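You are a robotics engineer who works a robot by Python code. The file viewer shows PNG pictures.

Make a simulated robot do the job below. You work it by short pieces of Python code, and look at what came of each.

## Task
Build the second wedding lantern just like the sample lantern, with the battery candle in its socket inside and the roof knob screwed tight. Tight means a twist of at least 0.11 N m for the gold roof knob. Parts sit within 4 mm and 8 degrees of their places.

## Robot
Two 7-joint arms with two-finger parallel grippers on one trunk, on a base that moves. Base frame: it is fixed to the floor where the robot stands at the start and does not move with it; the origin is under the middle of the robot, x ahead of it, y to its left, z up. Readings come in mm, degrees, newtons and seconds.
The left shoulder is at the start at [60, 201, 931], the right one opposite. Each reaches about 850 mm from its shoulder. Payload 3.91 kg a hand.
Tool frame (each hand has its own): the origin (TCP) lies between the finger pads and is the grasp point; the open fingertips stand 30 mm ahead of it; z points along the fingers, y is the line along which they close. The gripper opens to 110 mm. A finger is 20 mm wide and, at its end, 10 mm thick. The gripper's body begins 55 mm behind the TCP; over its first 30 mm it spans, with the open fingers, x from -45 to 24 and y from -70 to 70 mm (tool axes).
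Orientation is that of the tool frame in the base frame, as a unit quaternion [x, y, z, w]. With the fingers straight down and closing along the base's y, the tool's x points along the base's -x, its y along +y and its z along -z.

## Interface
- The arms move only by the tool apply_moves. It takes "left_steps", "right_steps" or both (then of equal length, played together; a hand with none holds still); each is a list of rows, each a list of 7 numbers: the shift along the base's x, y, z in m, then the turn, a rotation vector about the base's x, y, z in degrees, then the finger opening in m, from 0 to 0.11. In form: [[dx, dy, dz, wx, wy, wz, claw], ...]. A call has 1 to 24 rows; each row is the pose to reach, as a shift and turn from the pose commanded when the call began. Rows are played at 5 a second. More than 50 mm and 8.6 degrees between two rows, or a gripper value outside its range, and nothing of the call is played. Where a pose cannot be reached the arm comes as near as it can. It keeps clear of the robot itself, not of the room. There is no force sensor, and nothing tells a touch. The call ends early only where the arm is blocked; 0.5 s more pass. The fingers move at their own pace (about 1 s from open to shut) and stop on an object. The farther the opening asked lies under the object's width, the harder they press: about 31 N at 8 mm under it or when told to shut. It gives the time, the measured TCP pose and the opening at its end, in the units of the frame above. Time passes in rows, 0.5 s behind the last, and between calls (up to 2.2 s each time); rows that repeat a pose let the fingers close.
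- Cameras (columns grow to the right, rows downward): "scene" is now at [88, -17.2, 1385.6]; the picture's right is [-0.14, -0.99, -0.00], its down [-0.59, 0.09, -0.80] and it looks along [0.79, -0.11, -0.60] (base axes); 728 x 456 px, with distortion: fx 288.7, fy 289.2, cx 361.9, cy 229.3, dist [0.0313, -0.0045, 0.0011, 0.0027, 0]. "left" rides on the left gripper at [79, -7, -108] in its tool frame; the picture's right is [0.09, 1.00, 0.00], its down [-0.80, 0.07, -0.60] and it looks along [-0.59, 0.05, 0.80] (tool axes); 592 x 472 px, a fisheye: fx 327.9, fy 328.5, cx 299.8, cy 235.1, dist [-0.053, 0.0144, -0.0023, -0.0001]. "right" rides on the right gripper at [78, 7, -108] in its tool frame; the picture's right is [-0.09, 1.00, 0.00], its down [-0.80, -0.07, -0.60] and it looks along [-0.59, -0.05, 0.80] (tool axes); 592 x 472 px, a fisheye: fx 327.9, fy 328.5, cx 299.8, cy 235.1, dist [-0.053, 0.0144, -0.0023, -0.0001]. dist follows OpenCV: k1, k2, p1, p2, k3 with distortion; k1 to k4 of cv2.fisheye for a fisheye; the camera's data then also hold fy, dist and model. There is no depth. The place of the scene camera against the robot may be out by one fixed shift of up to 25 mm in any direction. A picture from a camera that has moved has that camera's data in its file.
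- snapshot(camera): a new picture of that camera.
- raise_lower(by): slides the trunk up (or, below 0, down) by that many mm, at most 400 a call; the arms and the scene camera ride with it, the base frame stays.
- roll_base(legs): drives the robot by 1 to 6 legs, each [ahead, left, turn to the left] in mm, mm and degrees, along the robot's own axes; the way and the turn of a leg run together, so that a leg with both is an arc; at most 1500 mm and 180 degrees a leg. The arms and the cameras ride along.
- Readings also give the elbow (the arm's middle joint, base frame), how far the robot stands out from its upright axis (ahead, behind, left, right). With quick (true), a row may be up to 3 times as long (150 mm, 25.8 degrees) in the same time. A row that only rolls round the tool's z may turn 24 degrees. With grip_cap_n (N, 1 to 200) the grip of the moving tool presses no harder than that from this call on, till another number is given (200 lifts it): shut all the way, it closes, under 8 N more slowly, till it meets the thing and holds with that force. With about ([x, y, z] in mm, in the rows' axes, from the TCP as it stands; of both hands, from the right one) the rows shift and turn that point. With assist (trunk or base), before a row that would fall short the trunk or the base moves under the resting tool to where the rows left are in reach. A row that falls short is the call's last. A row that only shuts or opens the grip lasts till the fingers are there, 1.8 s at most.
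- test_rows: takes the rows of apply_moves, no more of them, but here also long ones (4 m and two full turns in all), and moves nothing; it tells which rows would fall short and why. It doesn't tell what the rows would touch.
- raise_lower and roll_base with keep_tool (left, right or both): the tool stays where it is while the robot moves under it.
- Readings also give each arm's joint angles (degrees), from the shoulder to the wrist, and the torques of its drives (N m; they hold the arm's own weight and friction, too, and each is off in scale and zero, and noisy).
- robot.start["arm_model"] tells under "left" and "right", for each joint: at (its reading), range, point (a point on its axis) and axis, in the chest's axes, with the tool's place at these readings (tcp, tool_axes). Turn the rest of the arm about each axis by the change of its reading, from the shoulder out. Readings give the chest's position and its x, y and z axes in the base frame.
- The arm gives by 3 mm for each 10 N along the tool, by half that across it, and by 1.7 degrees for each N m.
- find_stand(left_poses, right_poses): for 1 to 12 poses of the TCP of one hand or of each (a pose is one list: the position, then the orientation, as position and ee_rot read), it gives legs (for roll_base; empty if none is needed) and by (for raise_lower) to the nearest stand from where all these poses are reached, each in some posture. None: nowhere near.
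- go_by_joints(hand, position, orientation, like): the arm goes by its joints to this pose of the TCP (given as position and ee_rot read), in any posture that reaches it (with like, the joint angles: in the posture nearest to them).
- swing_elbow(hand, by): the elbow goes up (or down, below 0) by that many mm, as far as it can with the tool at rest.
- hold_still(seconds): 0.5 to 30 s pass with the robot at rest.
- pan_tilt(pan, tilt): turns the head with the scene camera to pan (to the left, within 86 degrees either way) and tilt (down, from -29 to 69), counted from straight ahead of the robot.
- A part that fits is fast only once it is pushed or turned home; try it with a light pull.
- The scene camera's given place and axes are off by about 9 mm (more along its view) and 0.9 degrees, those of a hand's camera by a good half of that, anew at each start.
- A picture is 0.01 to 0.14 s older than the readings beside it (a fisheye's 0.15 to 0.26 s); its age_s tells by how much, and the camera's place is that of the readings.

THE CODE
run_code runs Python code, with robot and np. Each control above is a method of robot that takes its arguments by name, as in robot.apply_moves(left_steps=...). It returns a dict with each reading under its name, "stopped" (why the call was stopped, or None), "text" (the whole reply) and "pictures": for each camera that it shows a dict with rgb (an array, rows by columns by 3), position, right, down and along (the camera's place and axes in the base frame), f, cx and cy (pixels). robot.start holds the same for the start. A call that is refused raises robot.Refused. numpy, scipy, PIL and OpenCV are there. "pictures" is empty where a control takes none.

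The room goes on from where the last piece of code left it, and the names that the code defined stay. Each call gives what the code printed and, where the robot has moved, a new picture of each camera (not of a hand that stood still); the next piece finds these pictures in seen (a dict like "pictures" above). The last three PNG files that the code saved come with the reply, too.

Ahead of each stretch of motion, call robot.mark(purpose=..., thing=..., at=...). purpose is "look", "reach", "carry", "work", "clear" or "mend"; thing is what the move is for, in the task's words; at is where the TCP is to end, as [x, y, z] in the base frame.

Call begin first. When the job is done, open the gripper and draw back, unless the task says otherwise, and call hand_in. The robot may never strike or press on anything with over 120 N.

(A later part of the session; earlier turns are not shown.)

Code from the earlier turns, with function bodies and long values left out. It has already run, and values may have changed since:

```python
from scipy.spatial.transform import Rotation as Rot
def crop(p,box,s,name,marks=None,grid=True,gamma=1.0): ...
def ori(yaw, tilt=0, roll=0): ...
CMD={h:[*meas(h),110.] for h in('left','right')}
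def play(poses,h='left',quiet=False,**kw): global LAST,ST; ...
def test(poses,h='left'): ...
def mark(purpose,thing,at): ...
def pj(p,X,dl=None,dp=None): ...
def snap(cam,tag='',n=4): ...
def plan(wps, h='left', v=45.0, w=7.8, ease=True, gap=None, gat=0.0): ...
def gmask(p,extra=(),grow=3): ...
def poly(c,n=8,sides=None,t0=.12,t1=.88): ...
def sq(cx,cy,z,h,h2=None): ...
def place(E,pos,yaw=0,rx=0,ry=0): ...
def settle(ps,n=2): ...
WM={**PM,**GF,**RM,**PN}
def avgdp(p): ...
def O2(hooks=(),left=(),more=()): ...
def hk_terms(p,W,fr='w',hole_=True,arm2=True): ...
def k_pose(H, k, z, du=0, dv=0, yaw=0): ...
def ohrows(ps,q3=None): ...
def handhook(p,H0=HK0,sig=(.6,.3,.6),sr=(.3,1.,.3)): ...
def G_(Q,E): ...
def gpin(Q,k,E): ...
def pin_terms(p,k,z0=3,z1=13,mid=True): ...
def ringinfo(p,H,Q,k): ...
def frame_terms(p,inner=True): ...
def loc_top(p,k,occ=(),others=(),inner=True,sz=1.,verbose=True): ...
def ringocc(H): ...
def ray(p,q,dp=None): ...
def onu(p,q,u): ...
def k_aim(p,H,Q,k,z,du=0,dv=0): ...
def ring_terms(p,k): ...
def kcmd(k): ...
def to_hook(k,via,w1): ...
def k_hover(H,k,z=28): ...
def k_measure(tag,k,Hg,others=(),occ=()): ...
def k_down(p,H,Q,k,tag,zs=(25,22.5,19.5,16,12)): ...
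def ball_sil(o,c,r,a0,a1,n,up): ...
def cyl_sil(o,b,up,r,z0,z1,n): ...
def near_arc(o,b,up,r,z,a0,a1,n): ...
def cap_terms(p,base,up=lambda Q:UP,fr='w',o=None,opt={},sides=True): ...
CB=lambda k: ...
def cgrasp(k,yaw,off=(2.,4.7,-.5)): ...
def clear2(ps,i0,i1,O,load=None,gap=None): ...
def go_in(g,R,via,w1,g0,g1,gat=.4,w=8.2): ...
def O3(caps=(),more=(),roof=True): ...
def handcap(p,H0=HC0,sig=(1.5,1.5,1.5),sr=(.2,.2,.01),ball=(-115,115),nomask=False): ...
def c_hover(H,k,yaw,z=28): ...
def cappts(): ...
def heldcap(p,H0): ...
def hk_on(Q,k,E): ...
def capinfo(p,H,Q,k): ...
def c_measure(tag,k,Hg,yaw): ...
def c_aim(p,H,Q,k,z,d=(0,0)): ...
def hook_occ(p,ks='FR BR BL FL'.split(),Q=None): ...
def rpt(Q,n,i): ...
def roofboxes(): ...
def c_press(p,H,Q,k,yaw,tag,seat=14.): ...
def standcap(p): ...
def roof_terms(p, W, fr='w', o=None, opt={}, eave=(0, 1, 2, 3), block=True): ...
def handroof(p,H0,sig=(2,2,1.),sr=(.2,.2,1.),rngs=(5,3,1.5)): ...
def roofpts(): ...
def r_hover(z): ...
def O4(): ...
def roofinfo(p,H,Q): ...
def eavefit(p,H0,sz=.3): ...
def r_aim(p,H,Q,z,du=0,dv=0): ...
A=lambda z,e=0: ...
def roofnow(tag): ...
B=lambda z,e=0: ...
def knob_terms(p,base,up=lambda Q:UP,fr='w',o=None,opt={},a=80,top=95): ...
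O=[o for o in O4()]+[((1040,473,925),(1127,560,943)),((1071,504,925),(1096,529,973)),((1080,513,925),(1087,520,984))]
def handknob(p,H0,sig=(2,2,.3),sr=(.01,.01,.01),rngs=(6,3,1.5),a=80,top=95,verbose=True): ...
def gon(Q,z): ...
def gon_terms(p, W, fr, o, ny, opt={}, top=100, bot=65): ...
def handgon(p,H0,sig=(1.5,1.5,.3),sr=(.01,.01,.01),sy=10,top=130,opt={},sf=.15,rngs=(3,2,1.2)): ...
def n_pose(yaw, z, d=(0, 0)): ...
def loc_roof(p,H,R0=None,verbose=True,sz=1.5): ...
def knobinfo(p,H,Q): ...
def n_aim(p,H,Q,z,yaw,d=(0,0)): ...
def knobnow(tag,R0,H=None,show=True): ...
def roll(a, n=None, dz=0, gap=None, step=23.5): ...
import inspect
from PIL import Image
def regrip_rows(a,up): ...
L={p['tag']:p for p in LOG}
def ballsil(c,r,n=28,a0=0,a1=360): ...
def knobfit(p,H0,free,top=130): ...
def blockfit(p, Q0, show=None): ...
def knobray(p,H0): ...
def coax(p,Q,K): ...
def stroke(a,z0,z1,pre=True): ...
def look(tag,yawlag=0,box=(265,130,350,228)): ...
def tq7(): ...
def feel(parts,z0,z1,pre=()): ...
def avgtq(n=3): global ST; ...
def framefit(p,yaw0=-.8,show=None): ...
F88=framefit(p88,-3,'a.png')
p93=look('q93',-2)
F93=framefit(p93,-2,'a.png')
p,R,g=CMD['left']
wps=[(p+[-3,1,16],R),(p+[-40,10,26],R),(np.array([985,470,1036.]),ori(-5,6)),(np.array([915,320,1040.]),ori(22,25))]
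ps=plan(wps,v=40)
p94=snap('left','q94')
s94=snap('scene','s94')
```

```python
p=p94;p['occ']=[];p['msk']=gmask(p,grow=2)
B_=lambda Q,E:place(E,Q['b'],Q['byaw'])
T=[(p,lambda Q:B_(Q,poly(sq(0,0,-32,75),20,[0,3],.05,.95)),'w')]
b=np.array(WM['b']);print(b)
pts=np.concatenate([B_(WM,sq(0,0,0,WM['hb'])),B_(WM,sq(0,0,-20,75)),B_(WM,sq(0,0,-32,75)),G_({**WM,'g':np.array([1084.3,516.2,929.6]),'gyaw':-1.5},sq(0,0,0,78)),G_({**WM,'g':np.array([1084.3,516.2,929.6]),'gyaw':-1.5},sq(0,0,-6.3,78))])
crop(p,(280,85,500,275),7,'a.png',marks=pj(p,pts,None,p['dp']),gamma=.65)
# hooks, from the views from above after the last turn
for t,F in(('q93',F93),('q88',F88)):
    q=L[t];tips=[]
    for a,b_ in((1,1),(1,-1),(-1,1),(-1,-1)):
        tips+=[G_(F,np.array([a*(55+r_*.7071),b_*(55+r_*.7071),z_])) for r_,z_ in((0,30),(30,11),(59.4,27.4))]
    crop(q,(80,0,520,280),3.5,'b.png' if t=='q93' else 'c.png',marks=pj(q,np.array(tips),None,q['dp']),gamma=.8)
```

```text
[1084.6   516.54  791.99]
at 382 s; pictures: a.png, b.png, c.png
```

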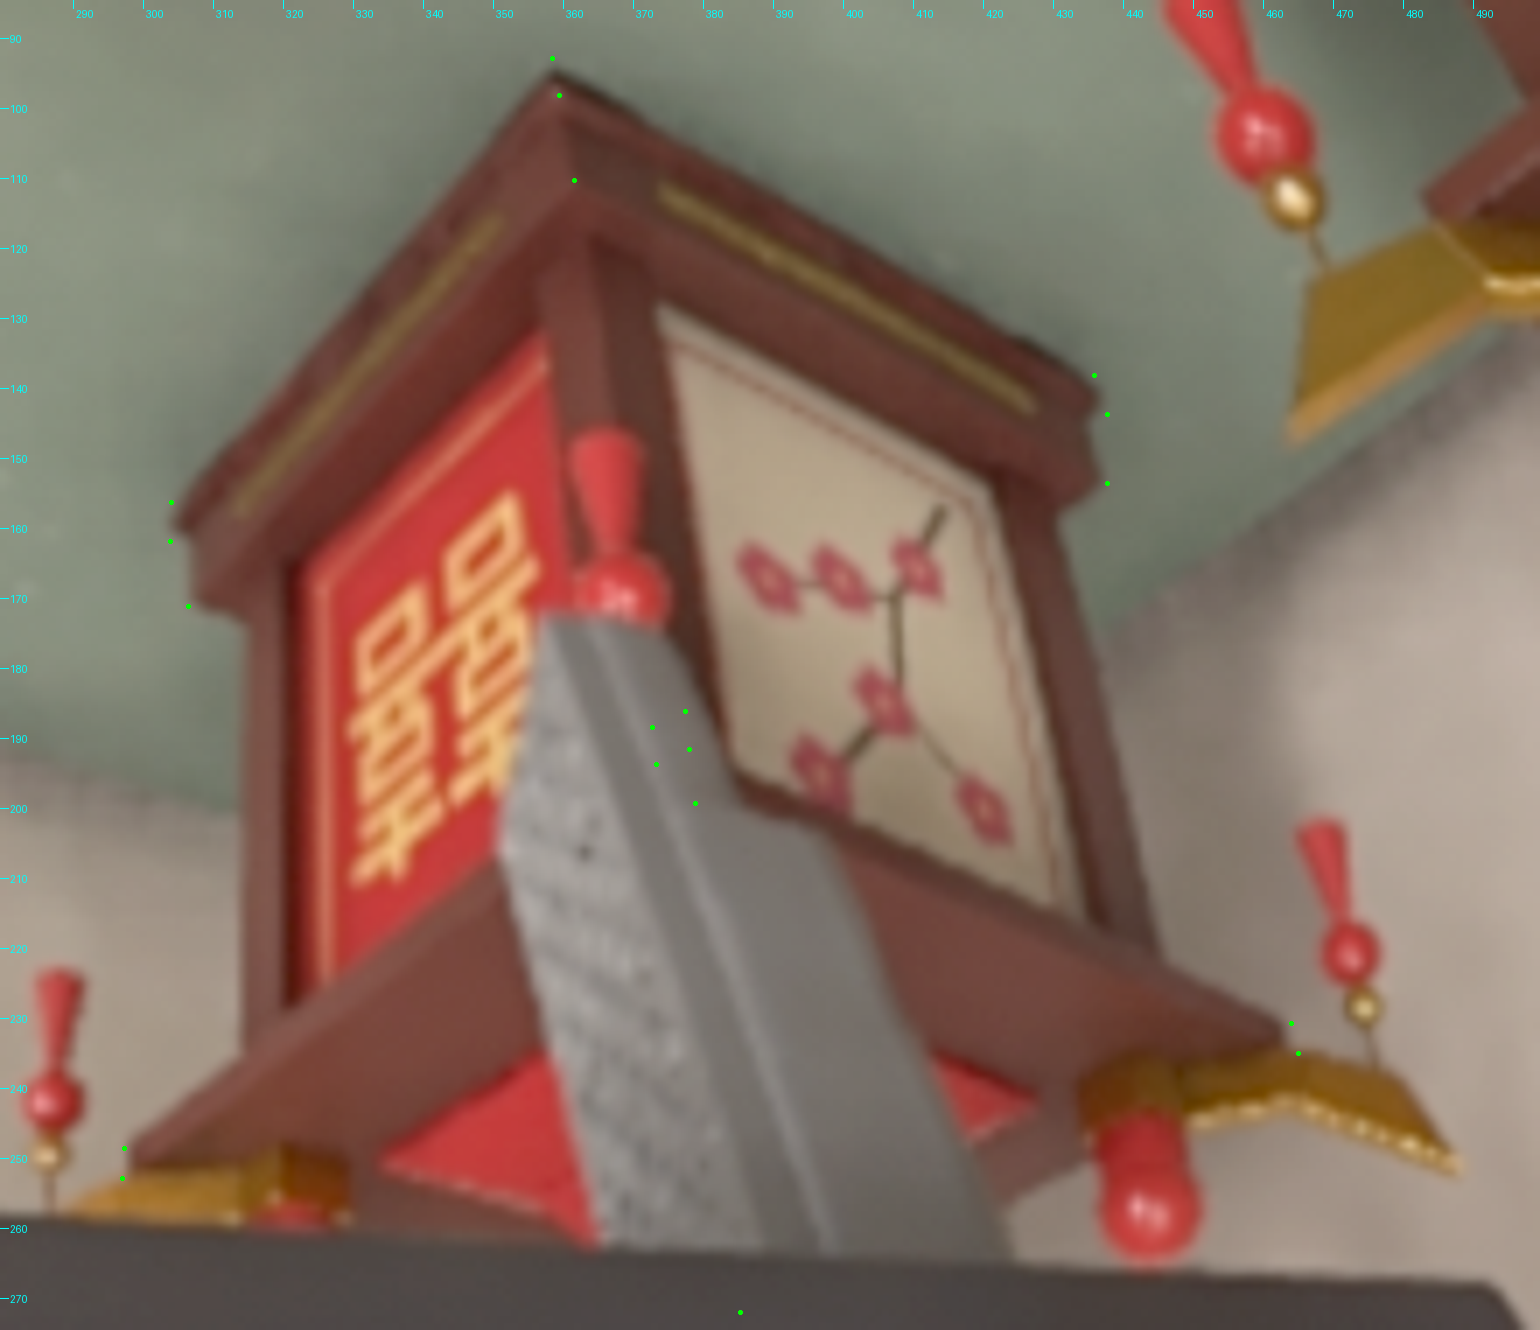

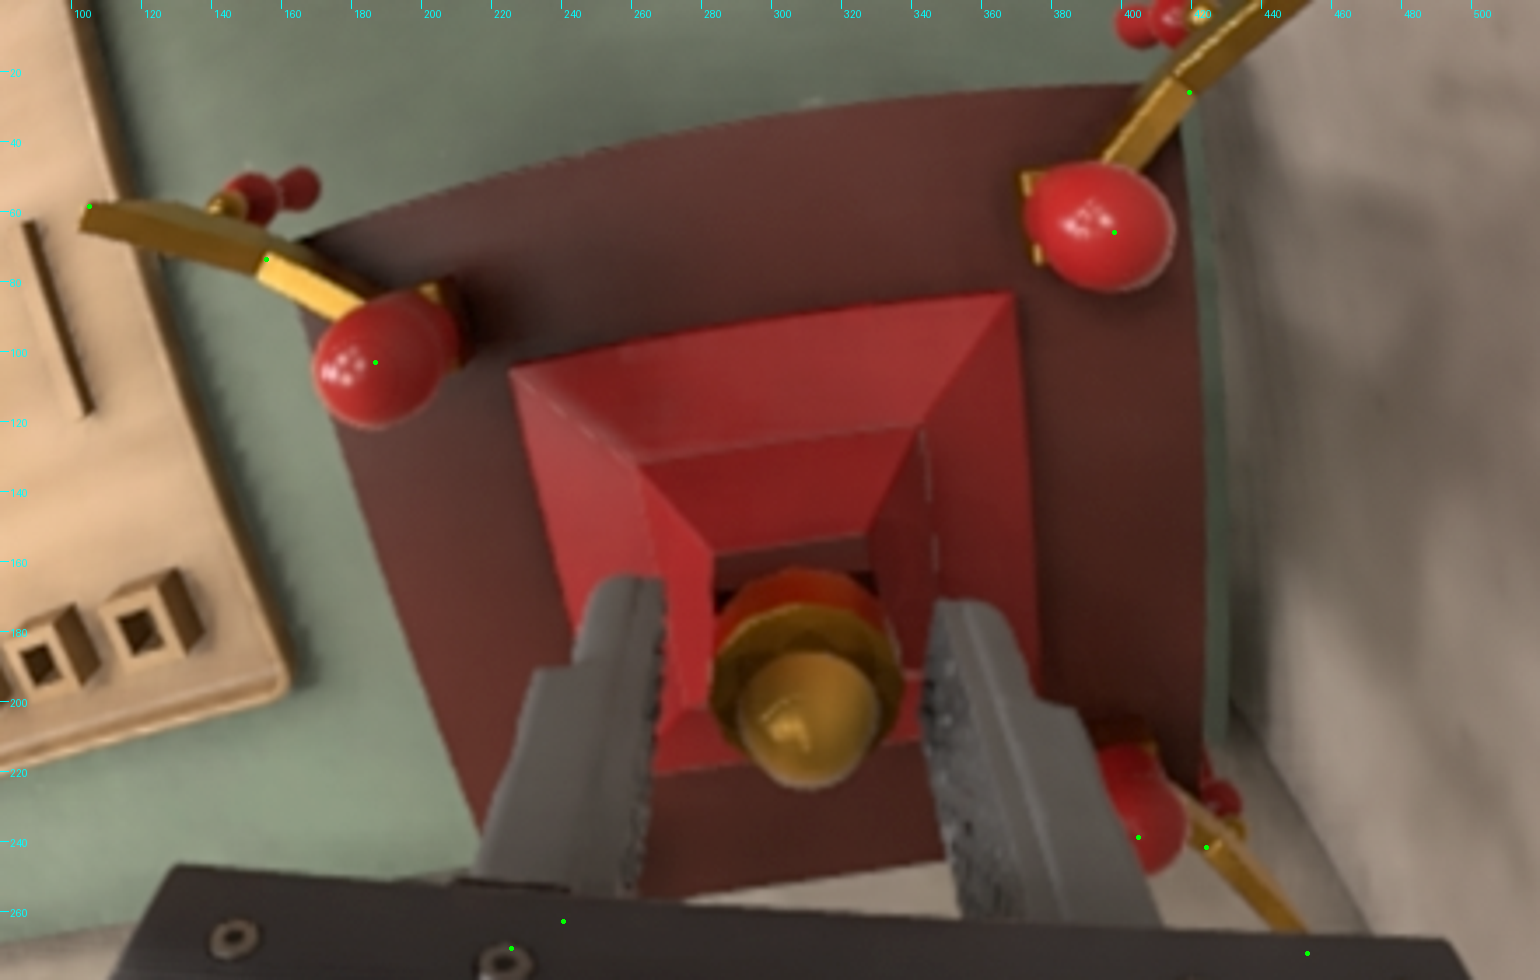

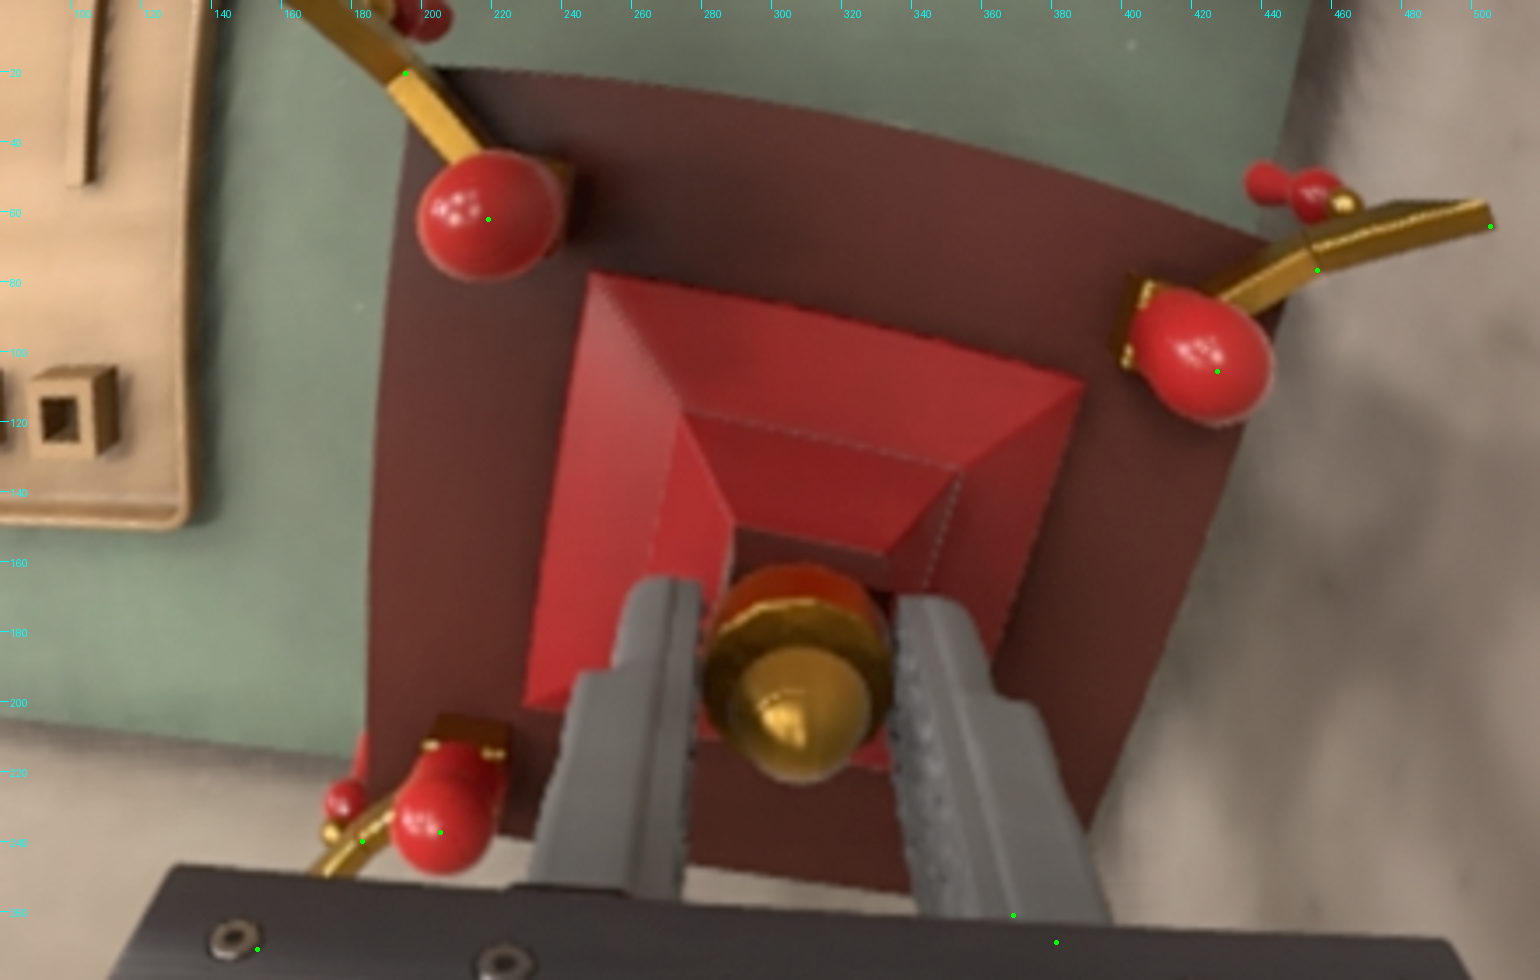

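Request:
hand_in()

```text
Handed in.
```

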